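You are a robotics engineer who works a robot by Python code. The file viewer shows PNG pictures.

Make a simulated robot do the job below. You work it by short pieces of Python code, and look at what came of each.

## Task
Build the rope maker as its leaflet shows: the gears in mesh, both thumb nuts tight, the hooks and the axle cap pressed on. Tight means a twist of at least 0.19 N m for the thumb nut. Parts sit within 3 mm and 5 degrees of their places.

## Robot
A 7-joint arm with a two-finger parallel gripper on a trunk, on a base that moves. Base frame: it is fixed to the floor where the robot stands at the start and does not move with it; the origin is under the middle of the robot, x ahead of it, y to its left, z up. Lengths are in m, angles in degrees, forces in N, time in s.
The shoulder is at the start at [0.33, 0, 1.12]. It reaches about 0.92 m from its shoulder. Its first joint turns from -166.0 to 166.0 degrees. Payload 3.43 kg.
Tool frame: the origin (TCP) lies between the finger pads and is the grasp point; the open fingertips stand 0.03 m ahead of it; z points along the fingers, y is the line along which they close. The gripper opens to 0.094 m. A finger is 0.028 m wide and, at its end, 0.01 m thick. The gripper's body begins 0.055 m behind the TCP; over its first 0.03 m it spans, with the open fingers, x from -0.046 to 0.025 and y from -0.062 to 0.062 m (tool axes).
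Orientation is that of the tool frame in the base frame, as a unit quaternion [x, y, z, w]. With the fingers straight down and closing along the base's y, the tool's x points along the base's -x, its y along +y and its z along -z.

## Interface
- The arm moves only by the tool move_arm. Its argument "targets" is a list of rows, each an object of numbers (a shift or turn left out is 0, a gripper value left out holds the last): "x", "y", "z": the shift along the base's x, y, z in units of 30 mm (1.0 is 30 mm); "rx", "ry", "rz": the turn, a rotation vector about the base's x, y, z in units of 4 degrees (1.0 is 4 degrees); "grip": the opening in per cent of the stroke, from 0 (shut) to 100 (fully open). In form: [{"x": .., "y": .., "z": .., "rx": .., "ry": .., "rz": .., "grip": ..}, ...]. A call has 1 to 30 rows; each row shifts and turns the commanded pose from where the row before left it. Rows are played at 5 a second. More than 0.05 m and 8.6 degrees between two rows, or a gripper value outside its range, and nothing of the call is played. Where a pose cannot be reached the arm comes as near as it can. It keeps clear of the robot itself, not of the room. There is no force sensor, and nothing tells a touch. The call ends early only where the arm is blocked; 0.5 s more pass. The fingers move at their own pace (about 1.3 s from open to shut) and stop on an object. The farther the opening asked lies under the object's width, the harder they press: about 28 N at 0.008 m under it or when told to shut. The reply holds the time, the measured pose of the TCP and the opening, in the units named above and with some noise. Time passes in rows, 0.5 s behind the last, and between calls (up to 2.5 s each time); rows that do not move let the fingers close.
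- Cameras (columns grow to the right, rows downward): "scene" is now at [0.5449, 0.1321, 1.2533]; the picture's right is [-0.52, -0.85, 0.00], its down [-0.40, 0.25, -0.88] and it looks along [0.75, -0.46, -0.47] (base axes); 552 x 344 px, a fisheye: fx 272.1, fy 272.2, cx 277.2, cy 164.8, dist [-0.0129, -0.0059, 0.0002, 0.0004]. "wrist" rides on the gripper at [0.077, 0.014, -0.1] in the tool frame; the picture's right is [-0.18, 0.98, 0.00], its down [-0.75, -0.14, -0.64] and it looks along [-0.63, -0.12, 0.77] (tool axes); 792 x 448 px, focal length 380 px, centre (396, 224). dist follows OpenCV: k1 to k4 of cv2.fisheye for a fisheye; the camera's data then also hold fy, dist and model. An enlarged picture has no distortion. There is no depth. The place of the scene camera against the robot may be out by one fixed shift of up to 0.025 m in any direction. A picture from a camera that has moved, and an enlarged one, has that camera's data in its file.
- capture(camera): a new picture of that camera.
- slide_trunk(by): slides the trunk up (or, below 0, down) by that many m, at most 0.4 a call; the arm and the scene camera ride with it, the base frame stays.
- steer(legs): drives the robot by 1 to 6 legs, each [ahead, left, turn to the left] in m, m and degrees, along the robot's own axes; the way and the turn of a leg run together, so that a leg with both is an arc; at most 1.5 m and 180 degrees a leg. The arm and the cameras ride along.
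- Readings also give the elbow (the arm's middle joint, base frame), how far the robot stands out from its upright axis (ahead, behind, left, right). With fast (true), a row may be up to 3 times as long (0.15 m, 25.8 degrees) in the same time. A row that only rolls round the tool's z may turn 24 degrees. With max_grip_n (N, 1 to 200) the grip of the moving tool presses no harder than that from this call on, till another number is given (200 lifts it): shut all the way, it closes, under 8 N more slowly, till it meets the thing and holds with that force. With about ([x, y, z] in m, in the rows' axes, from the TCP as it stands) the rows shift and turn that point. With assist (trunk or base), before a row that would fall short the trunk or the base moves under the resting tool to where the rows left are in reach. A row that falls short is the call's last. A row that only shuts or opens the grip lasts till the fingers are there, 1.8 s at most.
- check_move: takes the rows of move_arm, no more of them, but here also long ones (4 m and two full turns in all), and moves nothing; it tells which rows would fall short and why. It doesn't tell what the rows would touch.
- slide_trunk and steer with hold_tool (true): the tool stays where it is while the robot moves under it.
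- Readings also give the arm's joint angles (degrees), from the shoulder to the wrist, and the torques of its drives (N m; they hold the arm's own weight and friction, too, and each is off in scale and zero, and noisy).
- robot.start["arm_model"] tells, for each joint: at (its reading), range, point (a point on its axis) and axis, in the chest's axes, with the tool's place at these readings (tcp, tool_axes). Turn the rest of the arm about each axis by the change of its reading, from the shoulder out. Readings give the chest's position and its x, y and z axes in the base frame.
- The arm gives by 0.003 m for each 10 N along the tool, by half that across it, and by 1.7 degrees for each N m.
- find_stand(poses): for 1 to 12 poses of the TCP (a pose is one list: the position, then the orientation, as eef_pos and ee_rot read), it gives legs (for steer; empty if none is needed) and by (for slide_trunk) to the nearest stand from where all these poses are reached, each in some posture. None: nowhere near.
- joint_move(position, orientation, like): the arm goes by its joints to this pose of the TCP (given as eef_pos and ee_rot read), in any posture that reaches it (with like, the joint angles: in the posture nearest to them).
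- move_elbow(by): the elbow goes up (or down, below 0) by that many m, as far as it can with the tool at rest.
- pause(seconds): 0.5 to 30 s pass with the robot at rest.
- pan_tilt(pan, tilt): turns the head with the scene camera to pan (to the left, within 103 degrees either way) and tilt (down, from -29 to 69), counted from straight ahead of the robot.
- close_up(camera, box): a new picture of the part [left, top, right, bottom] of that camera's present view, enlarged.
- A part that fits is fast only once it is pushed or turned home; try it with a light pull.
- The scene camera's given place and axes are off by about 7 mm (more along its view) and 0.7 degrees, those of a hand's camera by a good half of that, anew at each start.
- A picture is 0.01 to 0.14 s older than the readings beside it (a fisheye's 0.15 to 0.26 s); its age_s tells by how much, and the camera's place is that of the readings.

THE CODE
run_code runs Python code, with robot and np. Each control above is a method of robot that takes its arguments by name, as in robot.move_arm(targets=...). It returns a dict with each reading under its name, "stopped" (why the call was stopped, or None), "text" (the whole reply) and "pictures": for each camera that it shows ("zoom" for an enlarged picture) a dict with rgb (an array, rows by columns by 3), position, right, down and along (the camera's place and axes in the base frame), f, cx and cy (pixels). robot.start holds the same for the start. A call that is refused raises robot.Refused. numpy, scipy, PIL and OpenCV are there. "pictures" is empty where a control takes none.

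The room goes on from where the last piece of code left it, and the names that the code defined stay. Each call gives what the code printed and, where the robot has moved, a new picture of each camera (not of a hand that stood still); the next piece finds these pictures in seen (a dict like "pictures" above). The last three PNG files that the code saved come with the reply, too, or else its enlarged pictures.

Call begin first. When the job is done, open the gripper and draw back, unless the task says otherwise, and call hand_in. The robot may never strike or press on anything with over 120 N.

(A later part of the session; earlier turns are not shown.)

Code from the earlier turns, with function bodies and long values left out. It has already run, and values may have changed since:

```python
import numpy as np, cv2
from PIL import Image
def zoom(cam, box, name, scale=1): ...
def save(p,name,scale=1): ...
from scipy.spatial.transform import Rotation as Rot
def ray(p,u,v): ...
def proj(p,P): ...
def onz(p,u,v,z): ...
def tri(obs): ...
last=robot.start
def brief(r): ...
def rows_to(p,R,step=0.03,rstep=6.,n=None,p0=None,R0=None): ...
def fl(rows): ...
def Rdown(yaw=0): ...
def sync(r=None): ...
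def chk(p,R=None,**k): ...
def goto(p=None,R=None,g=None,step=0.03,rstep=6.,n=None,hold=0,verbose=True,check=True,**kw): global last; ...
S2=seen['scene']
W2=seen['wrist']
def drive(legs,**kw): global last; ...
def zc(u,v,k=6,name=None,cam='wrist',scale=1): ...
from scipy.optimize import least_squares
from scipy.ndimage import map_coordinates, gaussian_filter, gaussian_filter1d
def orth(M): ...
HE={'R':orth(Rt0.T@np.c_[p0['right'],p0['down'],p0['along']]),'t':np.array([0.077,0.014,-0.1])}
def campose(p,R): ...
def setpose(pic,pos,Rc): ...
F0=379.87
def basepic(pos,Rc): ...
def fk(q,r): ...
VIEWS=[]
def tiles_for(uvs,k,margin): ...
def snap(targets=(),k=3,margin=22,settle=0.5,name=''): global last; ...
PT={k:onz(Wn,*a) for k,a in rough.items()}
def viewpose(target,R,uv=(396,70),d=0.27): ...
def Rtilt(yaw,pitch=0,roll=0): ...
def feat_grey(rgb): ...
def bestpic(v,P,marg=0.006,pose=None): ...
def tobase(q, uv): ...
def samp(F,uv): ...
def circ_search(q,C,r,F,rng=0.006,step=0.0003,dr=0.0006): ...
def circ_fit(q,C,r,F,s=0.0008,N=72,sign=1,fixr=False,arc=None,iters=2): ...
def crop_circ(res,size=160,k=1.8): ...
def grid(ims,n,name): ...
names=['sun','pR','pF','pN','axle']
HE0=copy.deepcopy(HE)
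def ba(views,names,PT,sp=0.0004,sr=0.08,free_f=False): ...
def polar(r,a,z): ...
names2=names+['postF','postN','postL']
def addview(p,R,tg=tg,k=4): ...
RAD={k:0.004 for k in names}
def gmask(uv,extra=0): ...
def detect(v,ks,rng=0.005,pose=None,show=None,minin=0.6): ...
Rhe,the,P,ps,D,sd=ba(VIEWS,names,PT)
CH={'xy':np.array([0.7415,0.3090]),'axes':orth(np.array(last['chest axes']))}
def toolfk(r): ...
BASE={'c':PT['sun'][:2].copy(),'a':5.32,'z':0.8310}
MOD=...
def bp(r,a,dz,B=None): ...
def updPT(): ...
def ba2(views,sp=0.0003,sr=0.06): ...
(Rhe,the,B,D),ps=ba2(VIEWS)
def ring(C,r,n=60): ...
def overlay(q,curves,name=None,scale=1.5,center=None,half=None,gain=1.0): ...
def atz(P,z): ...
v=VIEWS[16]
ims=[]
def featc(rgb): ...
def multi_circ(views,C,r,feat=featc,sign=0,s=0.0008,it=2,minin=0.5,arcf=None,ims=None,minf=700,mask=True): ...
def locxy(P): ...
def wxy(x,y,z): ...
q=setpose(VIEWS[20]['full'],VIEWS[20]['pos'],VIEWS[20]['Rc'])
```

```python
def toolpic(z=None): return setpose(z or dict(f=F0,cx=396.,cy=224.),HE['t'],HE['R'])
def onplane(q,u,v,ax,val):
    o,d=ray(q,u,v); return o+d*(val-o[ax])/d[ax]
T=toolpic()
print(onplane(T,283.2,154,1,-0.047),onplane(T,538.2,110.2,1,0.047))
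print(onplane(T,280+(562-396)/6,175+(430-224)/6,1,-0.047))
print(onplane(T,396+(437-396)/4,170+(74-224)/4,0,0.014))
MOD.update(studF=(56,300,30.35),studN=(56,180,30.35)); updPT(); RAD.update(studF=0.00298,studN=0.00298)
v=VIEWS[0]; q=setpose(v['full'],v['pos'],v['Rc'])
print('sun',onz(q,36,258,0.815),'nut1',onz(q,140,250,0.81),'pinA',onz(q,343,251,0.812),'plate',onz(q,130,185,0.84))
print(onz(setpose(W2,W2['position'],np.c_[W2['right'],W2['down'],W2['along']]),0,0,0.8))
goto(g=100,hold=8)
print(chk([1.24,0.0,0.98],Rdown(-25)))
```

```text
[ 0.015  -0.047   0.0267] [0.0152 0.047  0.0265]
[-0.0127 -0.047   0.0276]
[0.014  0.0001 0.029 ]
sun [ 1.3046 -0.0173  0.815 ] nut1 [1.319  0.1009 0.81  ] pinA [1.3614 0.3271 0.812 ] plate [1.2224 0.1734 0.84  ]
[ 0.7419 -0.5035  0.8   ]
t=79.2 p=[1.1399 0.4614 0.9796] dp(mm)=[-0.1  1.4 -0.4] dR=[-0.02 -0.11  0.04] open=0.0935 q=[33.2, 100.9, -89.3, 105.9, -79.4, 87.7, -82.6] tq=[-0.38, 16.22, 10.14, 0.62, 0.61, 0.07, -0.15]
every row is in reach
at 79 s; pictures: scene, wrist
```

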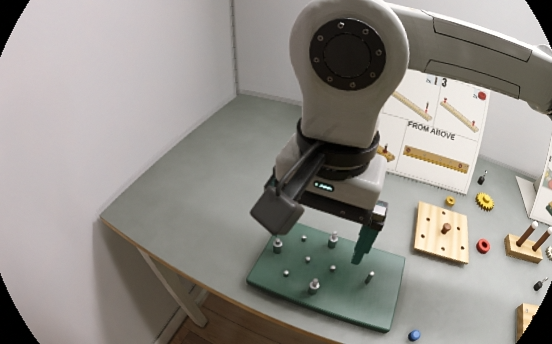

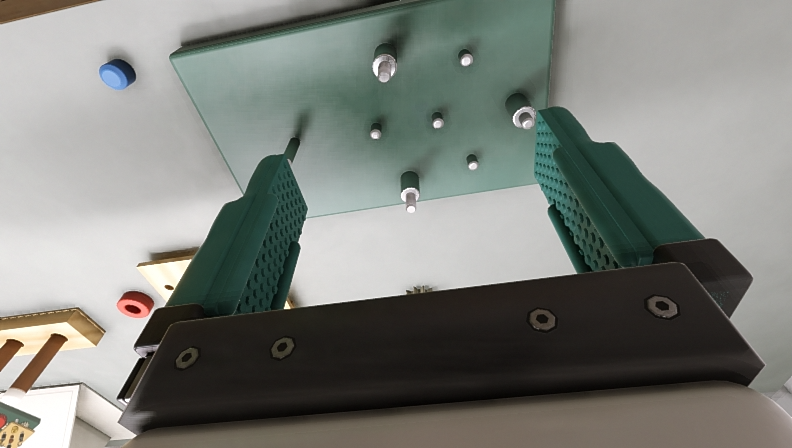

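```python
def look(p,R,tg=(),k=4,margin=30,name=''):
    goto(p,R,verbose=False); v=snap((),name=name); v['pos'],v['Rc']=campose(*toolfk(v['r']))
    if len(tg):
        uv=proj(basepic(v['pos'],v['Rc']),np.array(tg))
        for c in tiles_for(uv,k,margin): v['z'].append(zc(c[0],c[1],k))
    print(brief(last)); return v
def fullq(v): return setpose(v['full'],v['pos'],v['Rc'])
def zq(v,i=0): return setpose(v['z'][i],v['pos'],v['Rc'])
sun0=np.array([1.3046,-0.0173,0.812])
goto([1.15,0.3,1.02],Rdown(-25))
va=look([1.20,0.0,1.02],Rdown(-25),[sun0],k=4); save(va['full'],'a.png')
vb=look([1.27,0.0,0.97],Rdown(-25),[sun0],k=4); save(vb['z'][0],'b.png',1.5)
```

```text
t=80.8 p=[1.1502 0.3002 1.0208] dp(mm)=[0.2 0.2 0.8] dR=[ 0.09 -0.14  0.18] open=0.0935 q=[57.0, 101.8, -83.0, 107.8, -76.5, 92.7, -103.5] tq=[-0.21, 15.97, 9.88, 0.02, 0.54, 0.15, -0.17]
t=84.0 p=[ 1.1983 -0.0004  1.0183] dp(mm)=[-1.7 -0.4 -1.7] dR=[0.   0.   0.04] open=0.0935 q=[74.8, 98.4, -84.8, 75.4, -83.1, 97.1, -153.8] tq=[-0.33, 20.83, 10.16, 1.27, 0.57, 0.1, -0.12]
t=85.5 p=[1.2695 0.0006 0.97  ] dp(mm)=[-0.5  0.6  0. ] dR=[-0.02 -0.11  0.18] open=0.0935 q=[63.2, 94.7, -88.7, 59.3, -86.6, 93.4, -159.0] tq=[-0.23, 22.53, 9.35, 1.72, 0.59, 0.08, -0.13]
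at 85 s; pictures: scene, wrist, a.png, b.png
```

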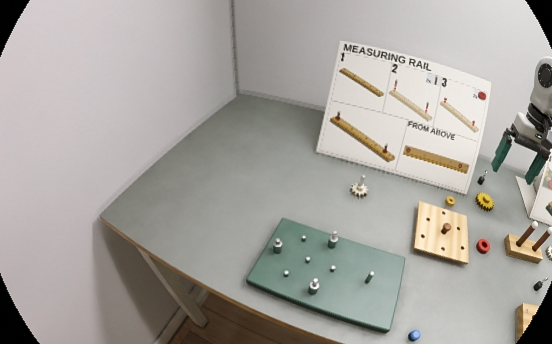

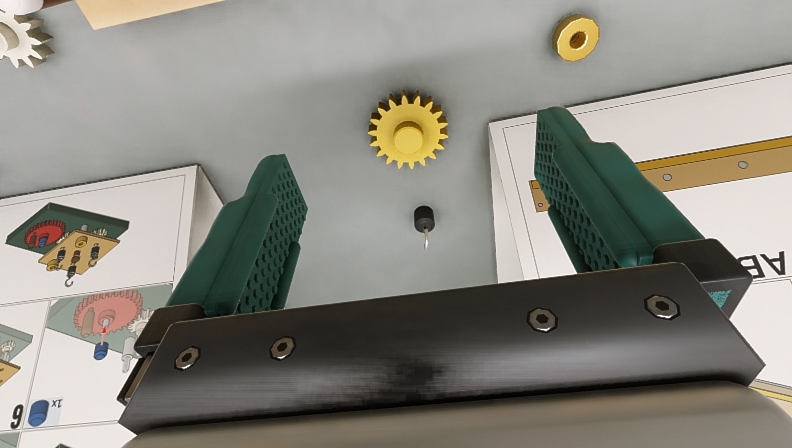

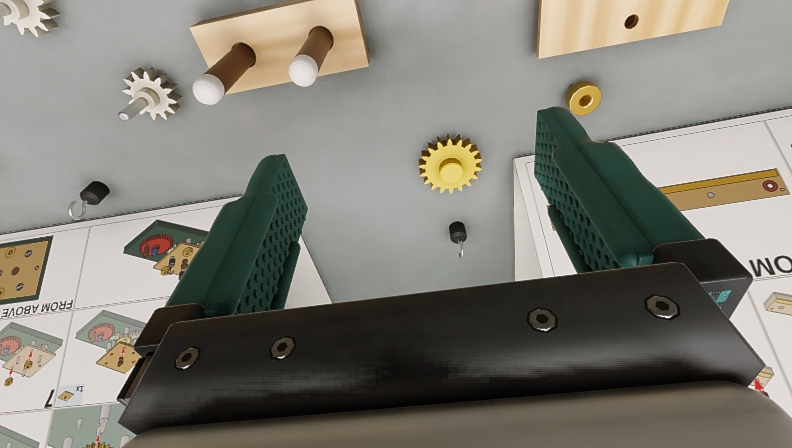

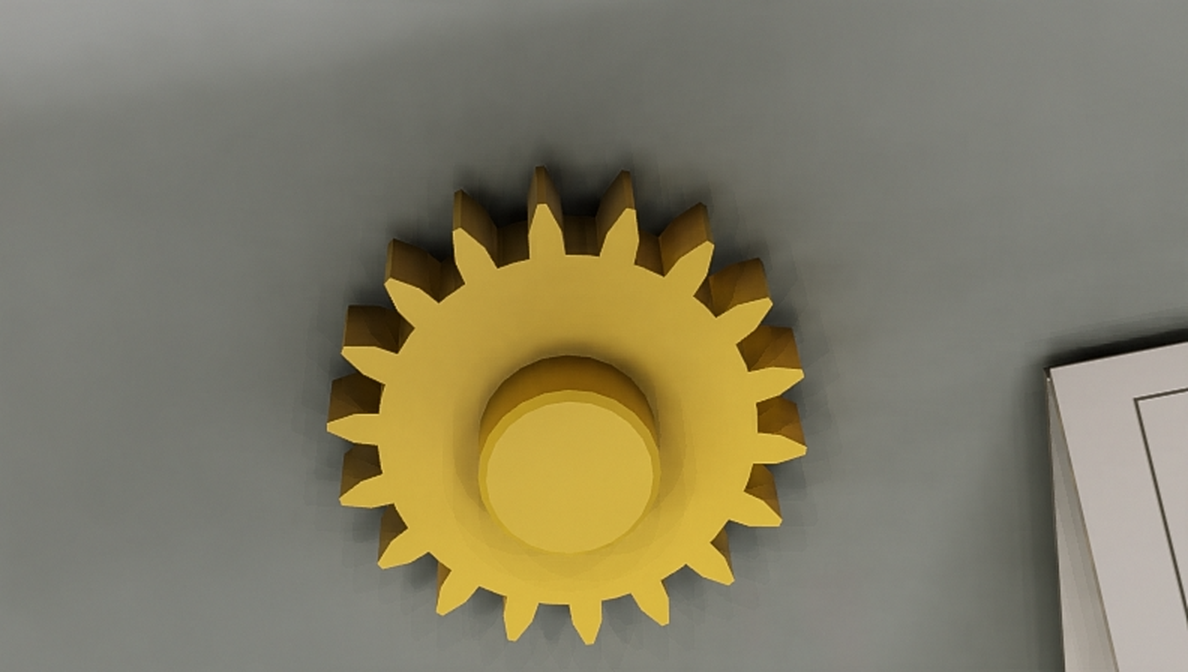

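```python
def polyline(Pts,per):
    # Pts (M,3) closed polygon; per: list of sample counts for each edge
    P=[];Tn=[]
    for i,n in enumerate(per):
        a=Pts[i];b=Pts[(i+1)%len(Pts)]
        if n==0: continue
        t=((np.arange(n)+0.5)/n*0.7+0.15)[:,None]; P.append(a+(b-a)*t); Tn.append(np.repeat([b-a],n,0))
    return np.vstack(P),np.vstack(Tn)
def circ(r,z,n=48,a0=0,a1=360,c=(0,0)):
    a=np.radians(a0+(a1-a0)*(np.arange(n)+.5)/n)
    return np.c_[c[0]+r*np.cos(a),c[1]+r*np.sin(a),z+0*a],np.c_[-np.sin(a),np.cos(a),0*a]
def gear_poly(N,rr,wr,rp,wp,rt,wt,z=0):
    pts=[]
    for i in range(N):
        a=2*np.pi*i/N;c,s=np.cos(a),np.sin(a)
        for r,w in ((rr,-wr),(rp,-wp),(rt,-wt),(rt,wt),(rp,wp),(rr,wr)):
            x=np.sqrt(r*r-w*w); pts.append([x*c-w*s,x*s+w*c,z])
    return np.array(pts)
def gear_edges(N,sh,z=0): return polyline(gear_poly(N,*sh,z=z),[2,2,1,2,2,2]*N)
def cat(*m): return np.vstack([a for a,b in m]),np.vstack([b for a,b in m])
def place(m,x,y,z,yaw=0,rx=0,ry=0):
    # model in mm -> m ; pose in mm / degrees
    M=(Rot.from_rotvec([rx,ry,0],degrees=True)*Rot.from_euler('z',yaw,degrees=True)).as_matrix()
    return (m[0]@M.T+[x,y,z])*1e-3,m[1]@M.T
def getF(q):
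    k=id(q['rgb'])
    if k not in FC or FC[k][0] is not q['rgb']:
        if len(FC)>40: FC.clear()
        FC[k]=(q['rgb'],gaussian_filter(np.sqrt(q['rgb'].astype(np.float32)+4),(0.6,0.6,0)))
    return FC[k][1]
FC={}
def find_edges(q,P,Tn,s_mm,vis=None,ming=0.06):
    uv=proj(q,P); t=proj(q,P+Tn/np.linalg.norm(Tn,axis=1)[:,None]*1e-4)-uv; t/=np.linalg.norm(t,axis=1)[:,None]+1e-12
    n=np.c_[-t[:,1],t[:,0]]; depth=(P-q['position'])@q['along']; ppm=q['f']/np.median(depth)*1e-3
    s=max(3,int(np.ceil(s_mm*ppm))); ts=np.arange(-s-3,s+3.01,0.5); F=getF(q); H,Wd=F.shape[:2]
    U=uv[:,None,:]+n[:,None,:]*ts[None,:,None]
    g=np.sqrt(sum(gaussian_filter1d(sum(samp(F[...,c],U+t[:,None,:]*o) for o in (-1,0,1))/3,1.6,axis=1,order=1,mode='nearest')**2 for c in range(3)))
    pk=(g[:,1:-1]>=g[:,:-2])&(g[:,1:-1]>g[:,2:])&(np.abs(ts[1:-1])<=s)
    sc=np.where(pk,g[:,1:-1]*np.exp(-0.5*(ts[1:-1]/(0.8*s))**2),0); j=sc.argmax(1)+1; i=np.arange(len(P))
    den=g[i,j-1]-2*g[i,j]+g[i,j+1]; off=np.where(den<0,0.5*(g[i,j-1]-g[i,j+1])/np.minimum(den,-1e-9),0).clip(-1,1)
    e=uv+n*(ts[j]+off*0.5)[:,None]
    ok=(sc.max(1)>0)&(g[i,j]>ming)&(uv[:,0]>3)&(uv[:,0]<Wd-3)&(uv[:,1]>3)&(uv[:,1]<H-3)&(depth>0)
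    if vis is not None: ok&=vis(q,P,uv)
    return ok,e,n,ppm
def efit(model,x0,qs,free,sched=(1.5,0.8,0.4,0.3),vis=None,prior=None,verbose=True,ming=0.06,qf=None):
    x=dict(x0); prior=prior or {}
    for s in sched:
        P,Tn=model(x); Q=qs if qf is None else qf(x,qs)
        E=[find_edges(q,P,Tn,s,vis,ming) for q in Q]
        def res(y):
            xx=dict(x); xx.update(zip(free,y)); P,_=model(xx); Q=qs if qf is None else qf(xx,qs)
            o=[((proj(q,P[ok])-e[ok])*n[ok]).sum(1)/ppm for q,(ok,e,n,ppm) in zip(Q,E)]
            return np.concatenate(o)
        fs=max(0.05,s*0.2)
        def tot(y):
            r=res(y)/fs; r=np.sign(r)*np.sqrt(np.log1p(r*r))
            xx=dict(zip(free,y))
            return np.r_[r,[(xx[k]-m)/sg for k,(m,sg) in prior.items() if k in xx]]
        y0=np.array([x[k] for k in free],float)
        o=least_squares(lambda d:tot(y0+d),np.zeros(len(free)),diff_step=None,x_scale=1.0,method='lm' if len(tot(y0))>len(free) else 'trf')
        x.update(zip(free,[float(a) for a in y0+o.x]))
    r=res(y0+o.x); sd=np.sqrt(np.diag(np.linalg.pinv(o.jac.T@o.jac)))
    x['_n']=len(r);x['_inl']=int((abs(r)<0.12).sum());x['_med']=float(np.median(abs(r)))
    if verbose: print({k:round(x[k],2) for k in free},'sd',np.round(sd,2),'n',len(r),'inl',x['_inl'],'med',round(x['_med'],3))
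    return x
def rectify(q,c,half,px=20):
    g=(np.arange(int(2*half*px))+.5)/px-half
    X,Y=np.meshgrid(g,-g); P=np.stack([c[0]+X*1e-3,c[1]+Y*1e-3,c[2]+0*X],-1); uv=proj(q,P).astype(np.float32)-0.5
    return cv2.remap(q['rgb'],uv[...,0],uv[...,1],cv2.INTER_CUBIC)
qa,qb=zq(va),zq(vb)
print(tri([(fullq(va),451,172),(fullq(vb),408,139)]))
print('hook1',tri([(fullq(va),457,227),(fullq(vb),424,213)]),'nut1',tri([(fullq(va),585,100),(fullq(vb),577,38)]),'leaflet corner',tri([(fullq(va),513,158),(fullq(vb),489,122)]))
print('peg',onz(fullq(va),303,70,0.89),onz(fullq(va),321,38,0.825),onz(fullq(va),208,88,0.89),onz(fullq(va),243,53,0.825))
c=onz(qb,568/1.5,428/1.5,0.810); print(c)
grid([rectify(qa,c,33,10),rectify(qb,c,33,10)],2,'a.png')
```

```text
(array([ 1.3159, -0.0292,  0.8135]), [0.14, 0.14])
hook1 (array([ 1.3988, -0.0665,  0.7885]), [0.15, 0.15]) nut1 (array([1.3193, 0.0955, 0.8148]), [0.22, 0.22]) leaflet corner (array([1.3489, 0.0242, 0.7941]), [0.7, 0.7])
peg [ 1.1584 -0.0476  0.89  ] [ 1.1577 -0.0459  0.825 ] [ 1.1327 -0.1019  0.89  ] [ 1.132  -0.0994  0.825 ]
[ 1.3135 -0.0271  0.81  ]
at 85 s; pictures: a.png
```

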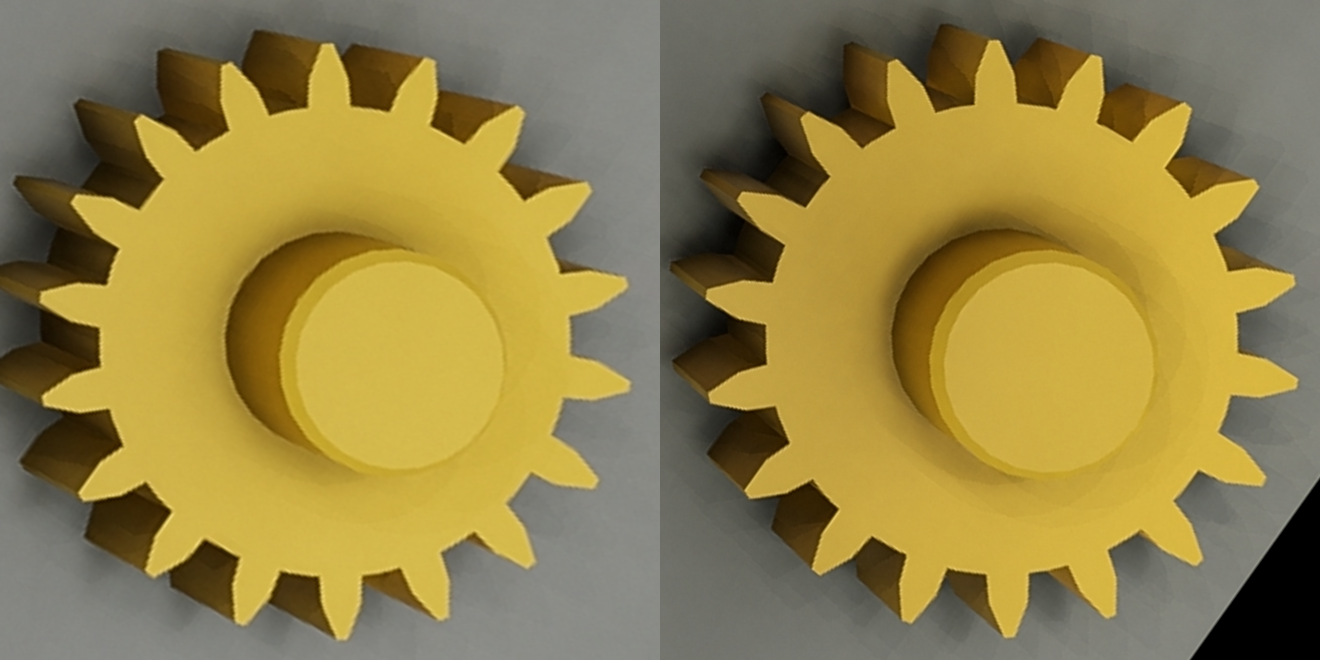

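```python
def sun_model(x):
    m=cat(gear_edges(18,[x[k] for k in ('rr','wr','rp','wp','rt','wt')]),circ(x['rh'],x['hh'],48))
    return place(m,x['x'],x['y'],x['z'],x['yaw'],x.get('rx',0),x.get('ry',0))
x0=dict(x=1314.1,y=-28,z=809.5,yaw=11.3,rr=23.5,wr=1.9,rp=26,wp=2.0,rt=29.7,wt=.5,rh=10.1,hh=9.5)
x=efit(sun_model,x0,[qb],['x','y','yaw'])
x=efit(sun_model,x,[qb],['x','y','yaw','rr','wr','rp','wp','rt','wt','rh','hh'],sched=(.8,.4,.3))
x=efit(sun_model,x,[qa,qb],['x','y','z','yaw','rr','wr','rp','wp','rt','wt','rh','hh'],sched=(1,.6,.4,.3))
SUN=x
def sun_draw(x):
    sh=[x[k] for k in ('rr','wr','rp','wp','rt','wt')]
    pl=lambda m:place(m,x['x'],x['y'],x['z'],x['yaw'],x.get('rx',0),x.get('ry',0))[0]
    return [sun_model(x)[0],pl(gear_edges(18,sh,-10)),pl(circ(11,0)),pl(circ(11,x['hh']-1))]
overlay(qb,sun_draw(x),'a.png',scale=3,center=np.array([x['x'],x['y'],x['z']])/1e3,half=185);
```

```text
{'x': 1315.05, 'y': -28.23, 'yaw': 11.45} sd [0.01 0.01 0.02] n 246 inl 94 med 0.174
{'x': 1314.9, 'y': -28.13, 'yaw': 11.43, 'rr': 23.73, 'wr': 2.14, 'rp': 26.54, 'wp': 1.97, 'rt': 29.94, 'wt': 0.52, 'rh': 10.05, 'hh': 10.54} sd [0.01 0.01 0.01 0.01 0.02 0.1  0.03 0.02 0.03 0.01 0.03] n 246 inl 246 med 0.009
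{'x': 1316.53, 'y': -29.15, 'z': 805.72, 'yaw': 11.42, 'rr': 24.03, 'wr': 2.18, 'rp': 26.88, 'wp': 2.0, 'rt': 30.3, 'wt': 0.55, 'rh': 10.17, 'hh': 10.66} sd [0.03 0.02 0.06 0.01 0.01 0.02 0.08 0.02 0.02 0.02 0.01 0.02] n 492 inl 482 med 0.032
at 85 s; pictures: a.png
```

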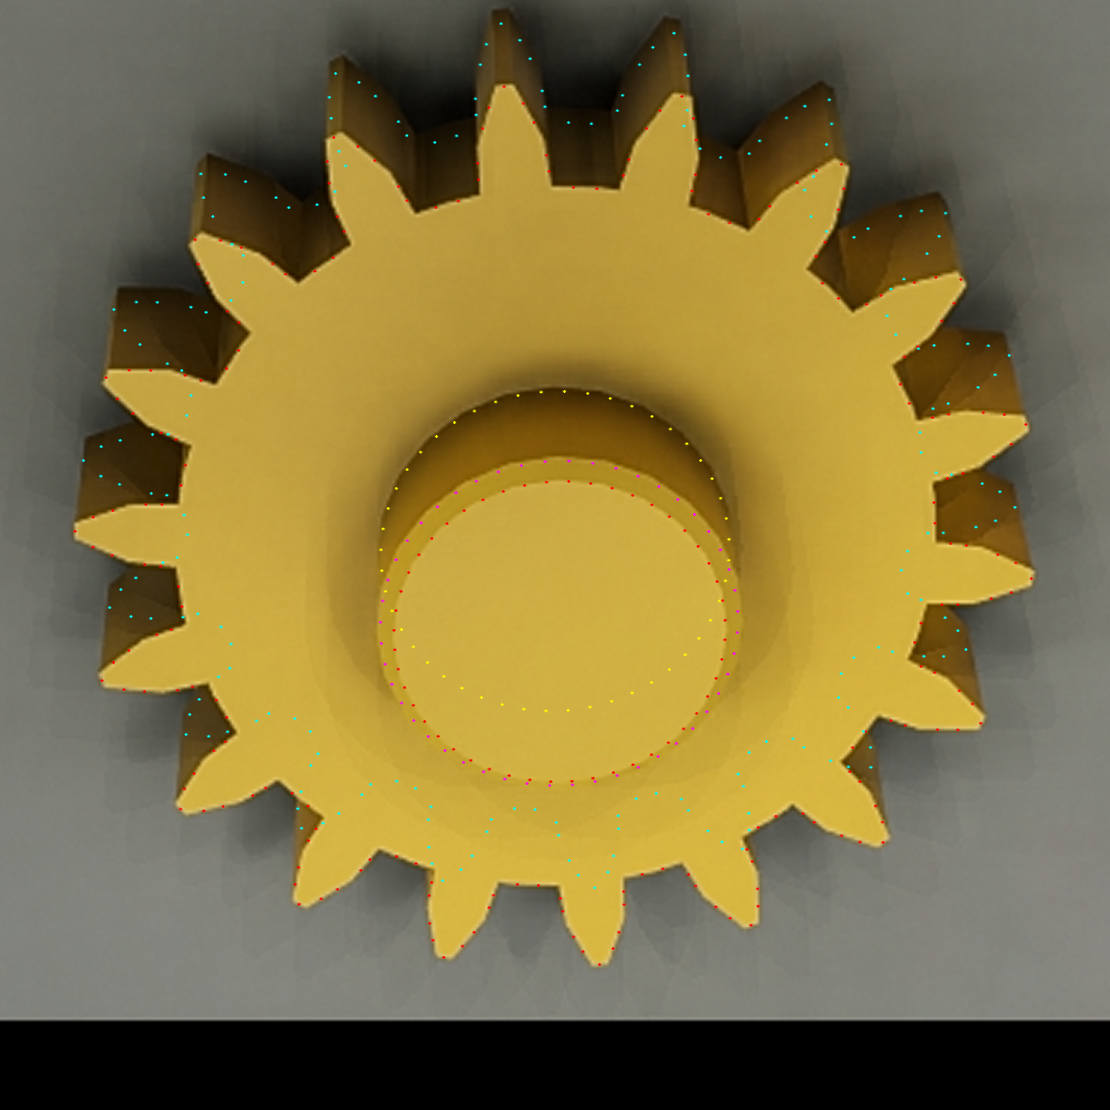

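```python
U=np.array([np.cos(np.radians(-26)),np.sin(np.radians(-26)),0]);V=np.array([-U[1],U[0],0])
def uvz(P): P=np.array(P); return np.array([P@U,P@V,P[2]])
Sc=seen['scene']
print('TR',uvz(tri([(S2,345.5,50.5),(Sc,491,83)])[0]),'BR',uvz(tri([(S2,332,133),(Sc,468,193)])[0]))
print('TL',uvz(tri([(S2,240,41),(Sc,339,41)])[0]),'BL',uvz(tri([(S2,225,113),(Sc,317,151)])[0]))
print('sun',uvz([1.315,-.028,.809]),uvz(tri([(S2,346,137),(Sc,485,200)])[0]))
print('BR wrist',uvz(onz(fullq(vb),489,122,0.80)),uvz(onz(fullq(vb),792,64,0.80)),'rope leaflet BL',uvz(onz(fullq(vb),198,165,0.80)),uvz(onz(fullq(vb),0,198,0.80)))
goto([1.20,0.25,1.0],Rdown(-25))
goto([1.18,0.40,0.98],Rdown(-90),g=40)
z1=zoom('scene',[220,0,480,260],'a.png',1.5); vh1=(z1,toolfk(last))
goto([1.18,0.40,0.98],Rdown(0))
z2=zoom('scene',[220,0,480,260],'b.png',1.5); vh2=(z2,toolfk(last))
def box(x0,x1,y0,y1,z0,z1):
    o=[]
    t=np.linspace(0,1,15)
    for a in (0,1):
        for b in (0,1):
            o+=[np.c_[t,0*t+a,0*t+b],np.c_[0*t+a,t,0*t+b],np.c_[0*t+a,0*t+b,t]]
    return np.vstack(o)*[x1-x0,y1-y0,z1-z0]+[x0,y0,z0]
for (z,(p,R)),n in ((vh1,'a.png'),(vh2,'b.png')):
    overlay(z,[p+R.apply(box(-.046,.025,-.062,.062,-.085,-.055)),p+R.apply(box(-.014,.014,-.029,.029,-.02,.029)),p+R.apply(box(.06,.11,-.015,.035,-.13,-.085))],n,scale=2)
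```

```text
TR [1.3552 0.6139 1.0667] BR [1.2156 0.6029 0.8089]
TL [1.3392 1.033  1.0695] BL [1.1954 1.0255 0.8102]
sun [1.1942 0.5513 0.809 ] [1.2035 0.551  0.8134]
BR wrist [1.1985 0.6126 0.8   ] [1.1899 0.8182 0.8   ] rope leaflet BL [1.1972 0.3771 0.8   ] [1.1996 0.1901 0.8   ]
t=87.6 p=[1.1999 0.2507 1.0008] dp(mm)=[-0.1  0.7  0.8] dR=[-0.07 -0.34  0.04] open=0.0935 q=[57.9, 98.8, -85.2, 97.8, -80.8, 93.5, -114.6] tq=[-0.83, 16.86, 10.5, 0.52, 0.66, 0.13, -0.19]
t=90.2 p=[1.1802 0.3999 0.9799] dp(mm)=[ 0.2 -0.1 -0.1] dR=[-0.32 -0.32  0.08] open=0.037 q=[40.5, 102.0, -90.7, 101.5, -78.8, 87.1, -29.5] tq=[0.14, 16.88, 10.52, 0.66, 0.5, 0.01, -0.15]
t=93.6 p=[1.1795 0.3981 0.981 ] dp(mm)=[-0.5 -1.9  1. ] dR=[0.23 0.11 0.23] open=0.037 q=[40.6, 97.2, -86.5, 101.2, -81.9, 91.9, -119.5] tq=[-0.37, 16.76, 10.44, 0.77, 0.57, 0.11, -0.13]
at 94 s; pictures: scene, wrist, a.png, b.png
```

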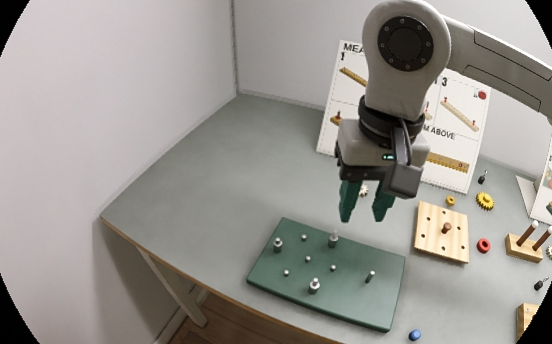

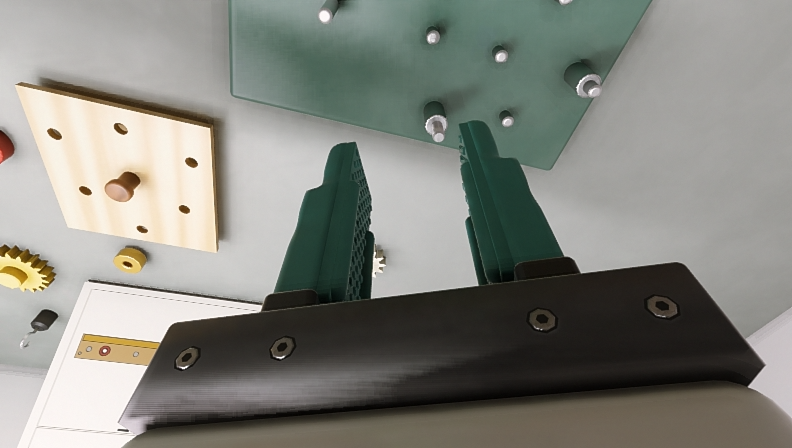

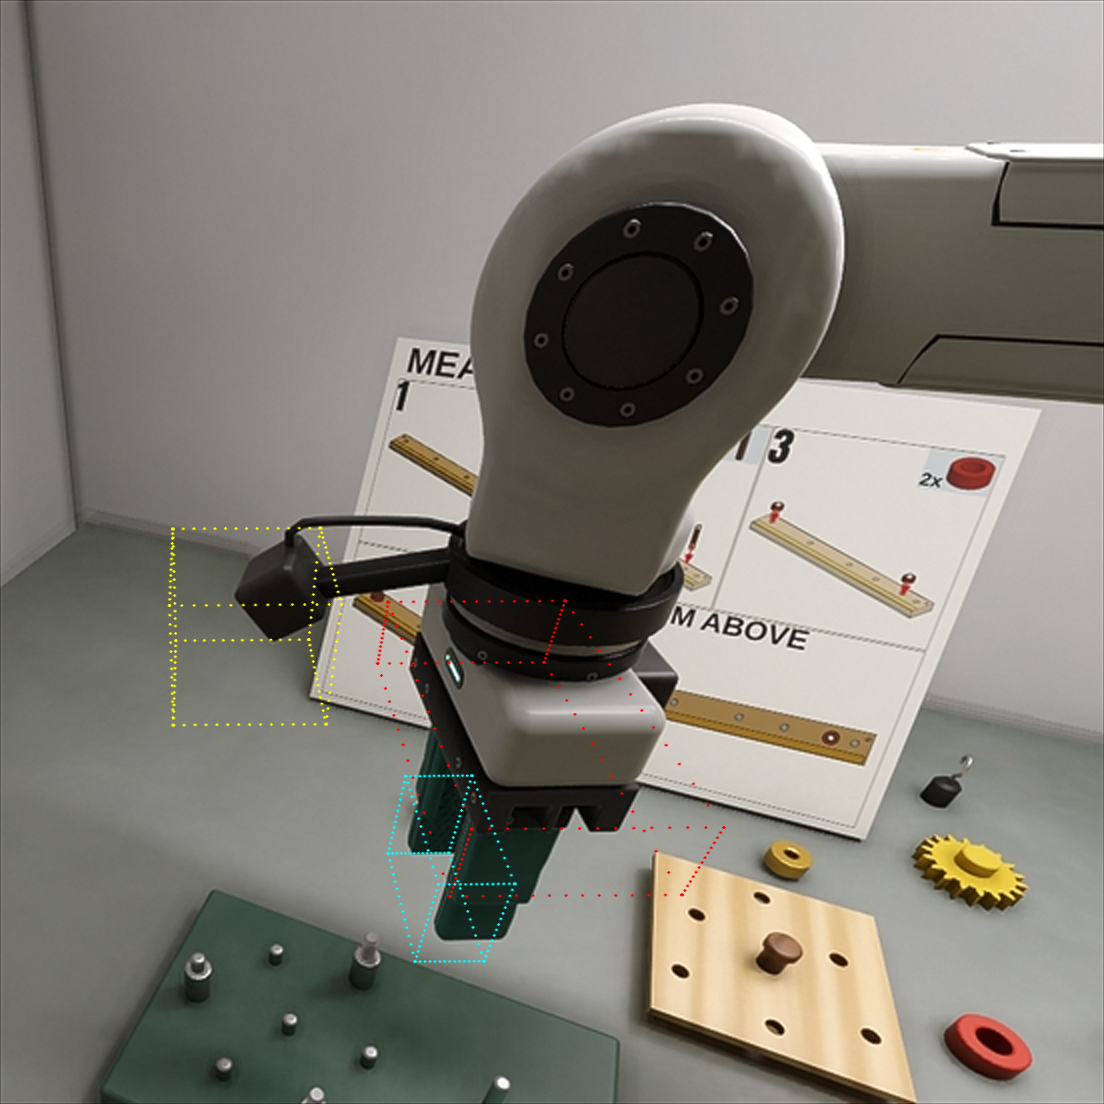

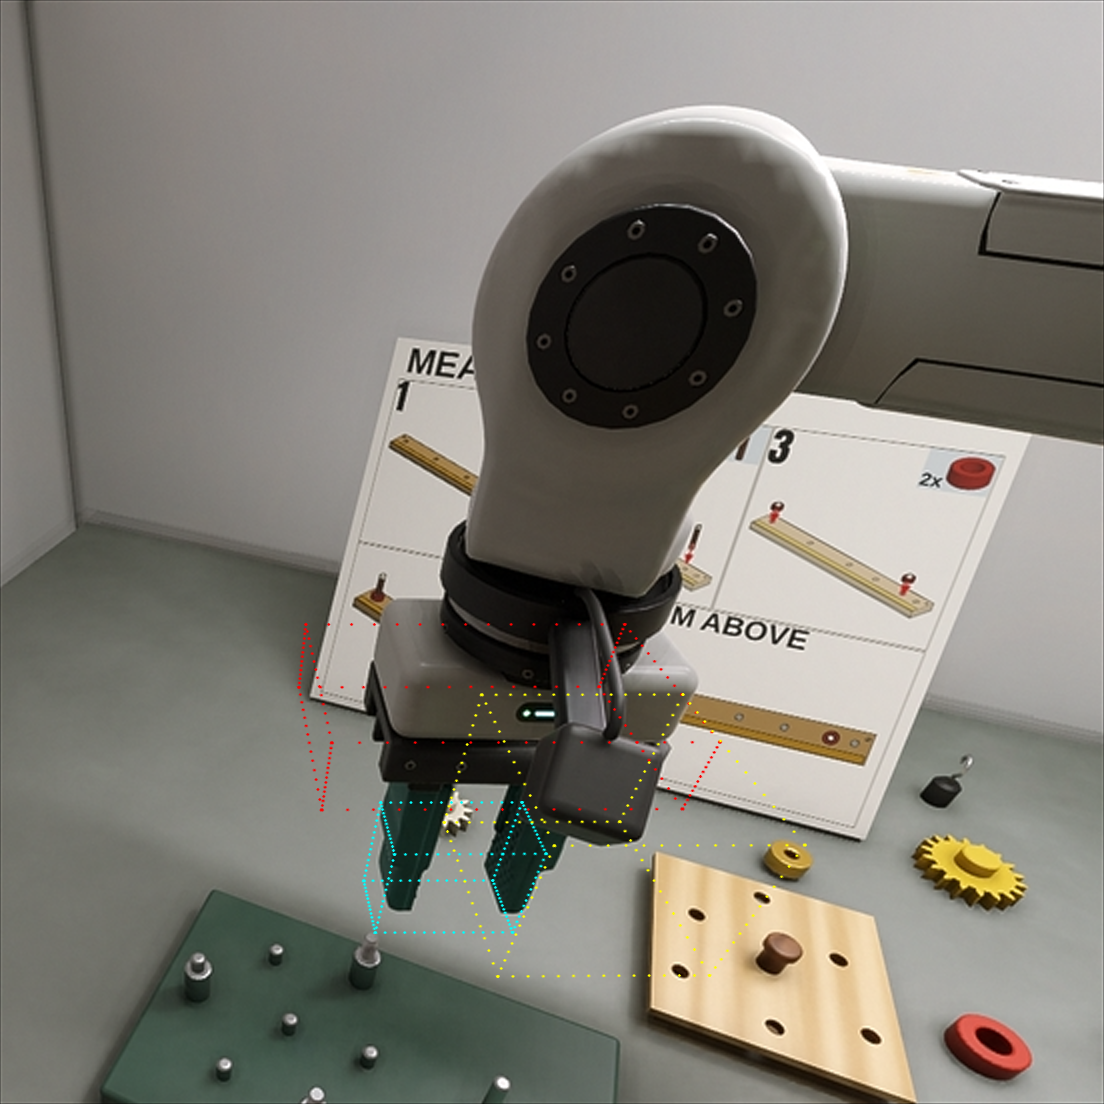

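```python
ZT=0.029
goto([1.24,0.2,0.98],Rdown(-40),g=45)
goto([1.30,-0.02,0.95],Rdown(-60))
sunP=np.array([1.3152,-0.0283,0.809])
vc=look([1.315,-0.028,0.90],Rdown(-70),[sunP],k=2.2,margin=60)
qc=zq(vc)
def novis_fingers(opening):
    def vis(q,P,uv):
        # hide points whose ray passes a finger or the hand's body (needs q['tool']=(p,R))
        p,R=q['tool']; Pt=R.inv().apply(P-p); o=HE['t']; d=Pt-o; hid=np.zeros(len(P),bool); w=opening/2
        for lo,hi in (([-.015,w-.0003,0.0],[.015,w+.0115,.030]),([-.015,-w-.0115,0.0],[.015,-w+.0003,.030]),([-.0165,w-.0003,-.06],[.0165,w+.0155,.010]),([-.0165,-w-.0155,-.06],[.0165,-w+.0003,.010]),([-.03,-.062,-.09],[.026,.062,-.053])):
            t0=(np.array(lo)-o)/d;t1=(np.array(hi)-o)/d
            a=np.minimum(t0,t1).max(1);b=np.maximum(t0,t1).min(1); hid|=(a<b)&(a<1)&(b>0)
        return ~hid
    return vis
def zq(v,i=0):
    q=setpose(v['z'][i] if i is not None else v['full'],v['pos'],v['Rc']); M=v['Rc']@HE['R'].T
    q['tool']=(v['pos']-M@HE['t'],Rot.from_matrix(M)); q['open']=v['r']['opening']; return q
def visq(q,P,uv): return novis_fingers(q['open'])(q,P,uv) if 'tool' in q else np.ones(len(P),bool)
qa,qb,qc=zq(va),zq(vb),zq(vc)
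x=dict(SUN); x.update(x=1315.2,y=-28.3,z=809,rt=30,rr=23.78,rp=26.6,rh=10.07,hh=10.55)
xc=efit(sun_model,x,[qc],['x','y','yaw','z'],vis=visq)
xb=efit(sun_model,x,[qb],['x','y','yaw','z'],vis=visq)
xa=efit(sun_model,x,[qa],['x','y','yaw','z'],vis=visq)
x=efit(sun_model,xc,[qa,qb,qc],['x','y','z','yaw','rr','wr','rp','wp','rt','wt','rh','hh'],sched=(1,.6,.4,.3),vis=visq)
overlay(qc,sun_draw(xc),'a.png',scale=1.5);
```

```text
t=95.5 p=[1.2382 0.2011 0.9804] dp(mm)=[-1.8  1.1  0.4] dR=[-0.11  0.04  0.01] open=0.0421 q=[58.1, 97.4, -88.2, 87.3, -82.6, 92.2, -110.6] tq=[-0.73, 19.27, 10.37, 0.91, 0.53, 0.14, -0.18]
t=97.5 p=[ 1.3003 -0.0231  0.9495] dp(mm)=[ 0.3 -3.1 -0.5] dR=[0.57 0.07 0.25] open=0.0421 q=[57.1, 94.1, -92.2, 45.3, -85.1, 91.4, -132.3] tq=[-0.52, 23.84, 8.02, 1.41, 0.65, 0.14, -0.15]
t=98.7 p=[ 1.3148 -0.0308  0.901 ] dp(mm)=[-0.2 -2.8  1. ] dR=[ 0.13  0.19 -0.05] open=0.0421 q=[53.5, 90.1, -94.0, 38.0, -86.7, 87.8, -125.7] tq=[-0.12, 25.52, 7.59, 1.72, 0.6, 0.09, -0.16]
{'x': 1313.22, 'y': -28.94, 'yaw': 11.4, 'z': 811.04} sd [0.01 0.02 0.01 0.05] n 246 inl 245 med 0.016
{'x': 1315.19, 'y': -28.31, 'yaw': 11.43, 'z': 808.81} sd [0.03 0.02 0.01 0.08] n 246 inl 245 med 0.017
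{'x': 1315.17, 'y': -28.7, 'yaw': 11.4, 'z': 808.04} sd [0.06 0.02 0.01 0.09] n 246 inl 245 med 0.014
{'x': 1313.12, 'y': -28.53, 'z': 812.09, 'yaw': 11.41, 'rr': 23.66, 'wr': 2.15, 'rp': 26.5, 'wp': 1.96, 'rt': 29.85, 'wt': 0.53, 'rh': 10.0, 'hh': 10.46} sd [0.01 0.01 0.03 0.01 0.01 0.02 0.09 0.03 0.01 0.02 0.01 0.03] n 611 inl 298 med 0.136
at 99 s; pictures: scene, wrist, a.png
```

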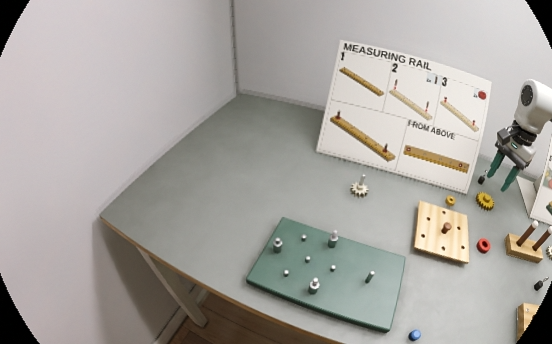

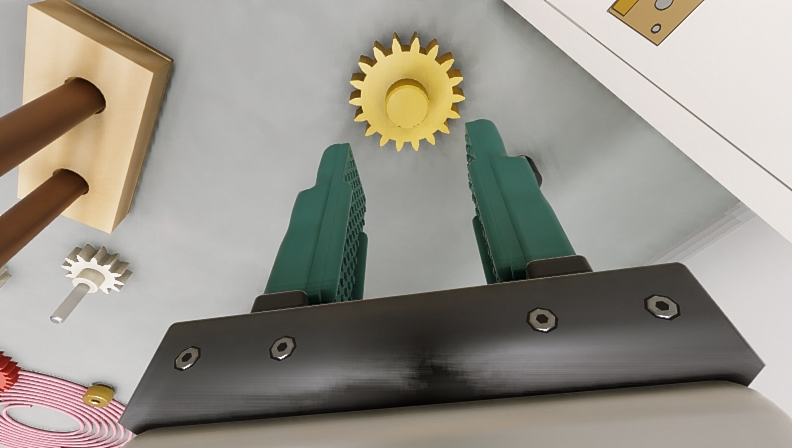

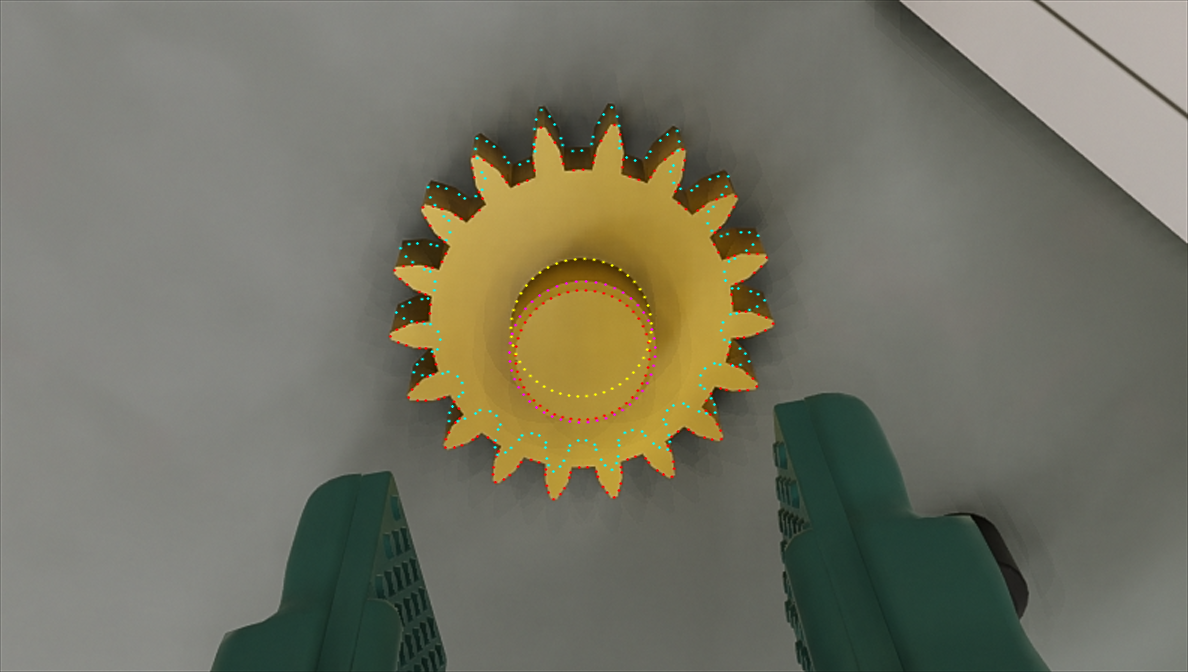

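```python
def cmpv(v):
    p,R=toolfk(v['r']); pn=p+R.apply(HE0['t']); f=v['full']; Rr=Rot.from_matrix(orth(np.c_[f['right'],f['down'],f['along']])@HE0['R'].T)
    print('fk',p,'eef-fk',np.round((np.array(v['r']['eef_pos'])-p)*1e3,1),'cam-fk',np.round((f['position']-pn)*1e3,1),'dR',np.round((Rr*R.inv()).as_rotvec(degrees=True),2),'cmd-fk',np.round((v['cmd_p']-p)*1e3,1),v['r']['chest position'],v['r']['trunk travel left (down, up)'],np.array(v['r']['chest axes'])[2])
for v in VIEWS[13:]: cmpv(v)
for rt in (29.3,29.5,29.7,30):
    k=rt/30; xx=dict(xc); 
    for n in ('rr','wr','rp','wp','rt','wt','rh','hh'): xx[n]=xc[n]*k
    print(rt)
    for q,xi in ((qa,xa),(qb,xb),(qc,xc)):
        P=np.array([xi['x'],xi['y'],xi['z']])/1e3; print('   ',(q['position']+(P-q['position'])*k)*1e3)
```

```text
fk [1.2094 0.4508 0.9408] eef-fk [-0.9 -0.3 -0.3] cam-fk [-0.2  0.4 -0.8] dR [-0.13  0.13 -0.03] cmd-fk [ 0.6 -0.8 -0.8] [0.7414, 0.3084, 1.1223] [-0.315, 0.295] [0.0002 0.     1.    ]
fk [1.2004 0.45   0.9299] eef-fk [ 1.5  0.4 -0.3] cam-fk [ 1.7  0.1 -0.5] dR [-0.14 -0.19  0.05] cmd-fk [-0.4  0.   0.1] [0.7414, 0.3084, 1.1223] [-0.315, 0.295] [0.0002 0.     1.    ]
fk [1.2009 0.5005 1.0203] eef-fk [0.7 0.  1. ] cam-fk [-0.2  0.6 -0.5] dR [-0.11 -0.24 -0.16] cmd-fk [-0.9 -0.5 -0.3] [0.7414, 0.3084, 1.1223] [-0.315, 0.295] [0.0002 0.     1.    ]
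fk [1.1501 0.4513 0.929 ] eef-fk [ 1.2 -0.2  0.5] cam-fk [ 0.1  0.5 -0.8] dR [ 0.03 -0.17 -0.06] cmd-fk [-0.1 -1.3  1. ] [0.7412, 0.3081, 1.1203] [-0.315, 0.295] [0.0002 0.     1.    ]
fk [1.1214 0.3397 1.002 ] eef-fk [ 0.7  1.5 -1. ] cam-fk [-0.1  1.8 -0.3] dR [ 0.04 -0.12  0.04] cmd-fk [-1.4  0.3 -2. ] [0.7411, 0.308, 1.1203] [-0.315, 0.295] [0.0002 0.     1.    ]
fk [1.1102 0.4415 1.0607] eef-fk [-0.7  0.9 -0.4] cam-fk [ 1.8  1.2 -0.3] dR [ 0.04 -0.1   0.05] cmd-fk [-0.2 -1.5 -0.7] [0.7412, 0.3081, 1.1203] [-0.315, 0.295] [0.0002 0.     1.    ]
fk [1.1885 0.5623 0.9779] eef-fk [-0.2  0.7  2. ] cam-fk [-1.2  1.5  0.3] dR [ 0.14 -0.12 -0.02] cmd-fk [ 1.5 -2.3  2.1] [0.7412, 0.3081, 1.1202] [-0.315, 0.295] [0.0002 0.0001 1.    ]
fk [1.1393 0.462  0.9797] eef-fk [ 0.9 -0.9 -0.2] cam-fk [ 0.1 -0.2  0.9] dR [ 0.07 -0.16 -0.09] cmd-fk [ 0.7 -2.   0.3] [0.7412, 0.308, 1.1203] [-0.315, 0.295] [0.0002 0.     1.    ]
fk [ 1.1975 -0.0009  1.0184] eef-fk [ 0.8  0.5 -0.1] cam-fk [ 0.4  0.6 -0.6] dR [ 0.19 -0.2   0.03] cmd-fk [2.5 0.9 1.6] [0.7411, 0.3079, 1.1203] [-0.315, 0.295] [ 0.0002 -0.0001  1.    ]
fk [ 1.27   -0.      0.9693] eef-fk [-0.5  0.6  0.7] cam-fk [-0.   0.2  0. ] dR [ 0.14 -0.11 -0.  ] cmd-fk [-0.   0.   0.7] [0.7411, 0.308, 1.1203] [-0.315, 0.295] [ 0.0002 -0.0001  1.    ]
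fk [ 1.3143 -0.0304  0.9022] eef-fk [ 0.5 -0.4 -1.2] cam-fk [ 0.5  2.5 -2.9] dR [-0.03 -0.14  0.1 ] cmd-fk [ 0.7  2.4 -2.2] [0.7406, 0.3084, 1.1203] [-0.315, 0.295] [ 0.0002 -0.0001  1.    ]
29.3
    [1310.8576  -27.1136  815.3004]
    [1312.572   -26.7174  814.9052]
    [1312.8072  -27.2167  815.5255]
29.5
    [1312.0891  -27.5657  813.2255]
    [1313.3214  -27.1724  813.1635]
    [1312.9244  -27.7102  814.2435]
29.7
    [1313.3206  -28.0179  811.1506]
    [1314.0708  -27.6274  811.4218]
    [1313.0416  -28.2037  812.9615]
30
    [1315.1679  -28.6961  808.0383]
    [1315.1949  -28.31    808.8093]
    [1313.2174  -28.9439  811.0385]
at 99 s; pictures: none, as the robot has not moved
```

```python
SHP=('rr','wr','rp','wp','rt','wt','rh','hh')
x=dict(xc)
for n in SHP: x[n]=xc[n]*0.98
x.update(x=1312.9,y=-27.3,z=814.4)
sunP=np.array([x['x'],x['y'],x['z']])/1e3
vd=look([1.313,-0.0273,0.89],Rdown(-118),[sunP],k=2.2,margin=60)
ve=look([1.313,-0.0273,0.89],Rdown(-30),[sunP],k=2.2,margin=60)
for v in (vd,ve): cmpv(v)
qd,qe=zq(vd),zq(ve)
def coarse(model,x,q,rng=4,step=0.5,yaws=(0,),vis=None):
    F=getF(q); G=np.sqrt(sum(cv2.Sobel(F[...,c],cv2.CV_32F,1,0)**2+cv2.Sobel(F[...,c],cv2.CV_32F,0,1)**2 for c in range(3)))
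    P,_=model(x); ppm=q['f']/np.median((P-q['position'])@q['along'])*1e-3
    G=gaussian_filter(np.minimum(G,np.percentile(G,98)),max(1,ppm*step*0.5)); best=(-1,)
    for dy in yaws:
        xx=dict(x); xx['yaw']=x.get('yaw',0)+dy; P,_=model(xx)
        if vis is not None: P=P[vis(q,P,None)]
        g=np.arange(-rng,rng+1e-6,step); D=np.stack(np.meshgrid(g,g,[0.],indexing='ij'),-1).reshape(-1,1,3)
        s=samp(G,proj(q,P+D*1e-3)).mean(1); i=s.argmax()
        if s[i]>best[0]: best=(s[i],D[i,0],dy)
    xx=dict(x); xx['x']+=best[1][0];xx['y']+=best[1][1];xx['yaw']=x.get('yaw',0)+best[2]; return xx
res=[]
for q in (qa,qb,qc,qd,qe):
    xi=efit(sun_model,coarse(sun_model,x,q,vis=visq),[q],['x','y','yaw','z'],vis=visq,sched=(.8,.4,.3)); res.append((q,np.array([xi['x'],xi['y'],xi['z']])/1e3))
for k in (0.99,0.995,1,1.005,1.01):
    X=np.array([q['position']+(P-q['position'])*k for q,P in res])*1e3; print(k,X.mean(0),X.std(0),X[2:].std(0))
```

```text
t=101.2 p=[ 1.312  -0.0271  0.8892] dp(mm)=[-1.   0.2 -0.8] dR=[ 0.06 -0.1   0.1 ] open=0.0421 q=[54.3, 89.4, -94.8, 40.1, -86.6, 86.3, -76.5] tq=[-0.16, 25.18, 7.76, 1.61, 0.6, 0.08, -0.17]
t=105.2 p=[ 1.3133 -0.0278  0.8882] dp(mm)=[ 0.3 -0.5 -1.8] dR=[ 0.25  0.05 -0.02] open=0.0421 q=[53.9, 89.3, -94.4, 39.2, -86.8, 86.7, -164.9] tq=[-0.36, 25.24, 7.55, 1.48, 0.6, 0.1, -0.12]
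fk [ 1.3126 -0.0267  0.8905] eef-fk [-0.6 -0.4 -1.3] cam-fk [-0.1 -0.8 -2.5] dR [-0.15 -0.16  0.02] cmd-fk [ 0.4 -0.6 -0.5] [0.7406, 0.3084, 1.1203] [-0.315, 0.295] [ 0.0002 -0.0001  1.    ]
fk [ 1.3136 -0.0271  0.8914] eef-fk [-0.3 -0.7 -3.2] cam-fk [-0.1  0.8 -3.6] dR [-0.   -0.04 -0.16] cmd-fk [-0.6 -0.2 -1.4] [0.7406, 0.3084, 1.1203] [-0.315, 0.295] [ 0.0002 -0.0001  1.    ]
{'x': 1311.47, 'y': -27.34, 'yaw': 11.4, 'z': 814.26} sd [0.06 0.02 0.01 0.09] n 246 inl 245 med 0.014
{'x': 1312.95, 'y': -26.94, 'yaw': 11.43, 'z': 814.03} sd [0.03 0.02 0.01 0.08] n 246 inl 246 med 0.016
{'x': 1312.87, 'y': -27.46, 'yaw': 11.4, 'z': 814.88} sd [0.01 0.02 0.01 0.05] n 246 inl 245 med 0.015
{'x': 1313.9, 'y': -26.88, 'yaw': 11.41, 'z': 815.42} sd [0.01 0.02 0.01 0.06] n 240 inl 238 med 0.021
{'x': 1313.45, 'y': -27.06, 'yaw': 11.46, 'z': 815.88} sd [0.02 0.01 0.01 0.05] n 243 inl 228 med 0.018
0.99 [1312.2671  -26.5059  817.0991] [1.5258 0.2101 0.3766] [0.7364 0.2145 0.3562]
0.995 [1312.5967  -26.8221  815.9969] [1.1623 0.2132 0.4914] [0.5603 0.2221 0.3803]
1 [1312.9264  -27.1382  814.8946] [0.8161 0.2261 0.6888] [0.4217 0.2433 0.4049]
1.005 [1313.256   -27.4543  813.7923] [0.5227 0.2472 0.9168] [0.3664 0.275  0.43  ]
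1.01 [1313.5856  -27.7705  812.6901] [0.4154 0.2746 1.1575] [0.4278 0.314  0.4555]
at 105 s; pictures: scene, wrist, 245_zoom.png, 250_zoom.png
```

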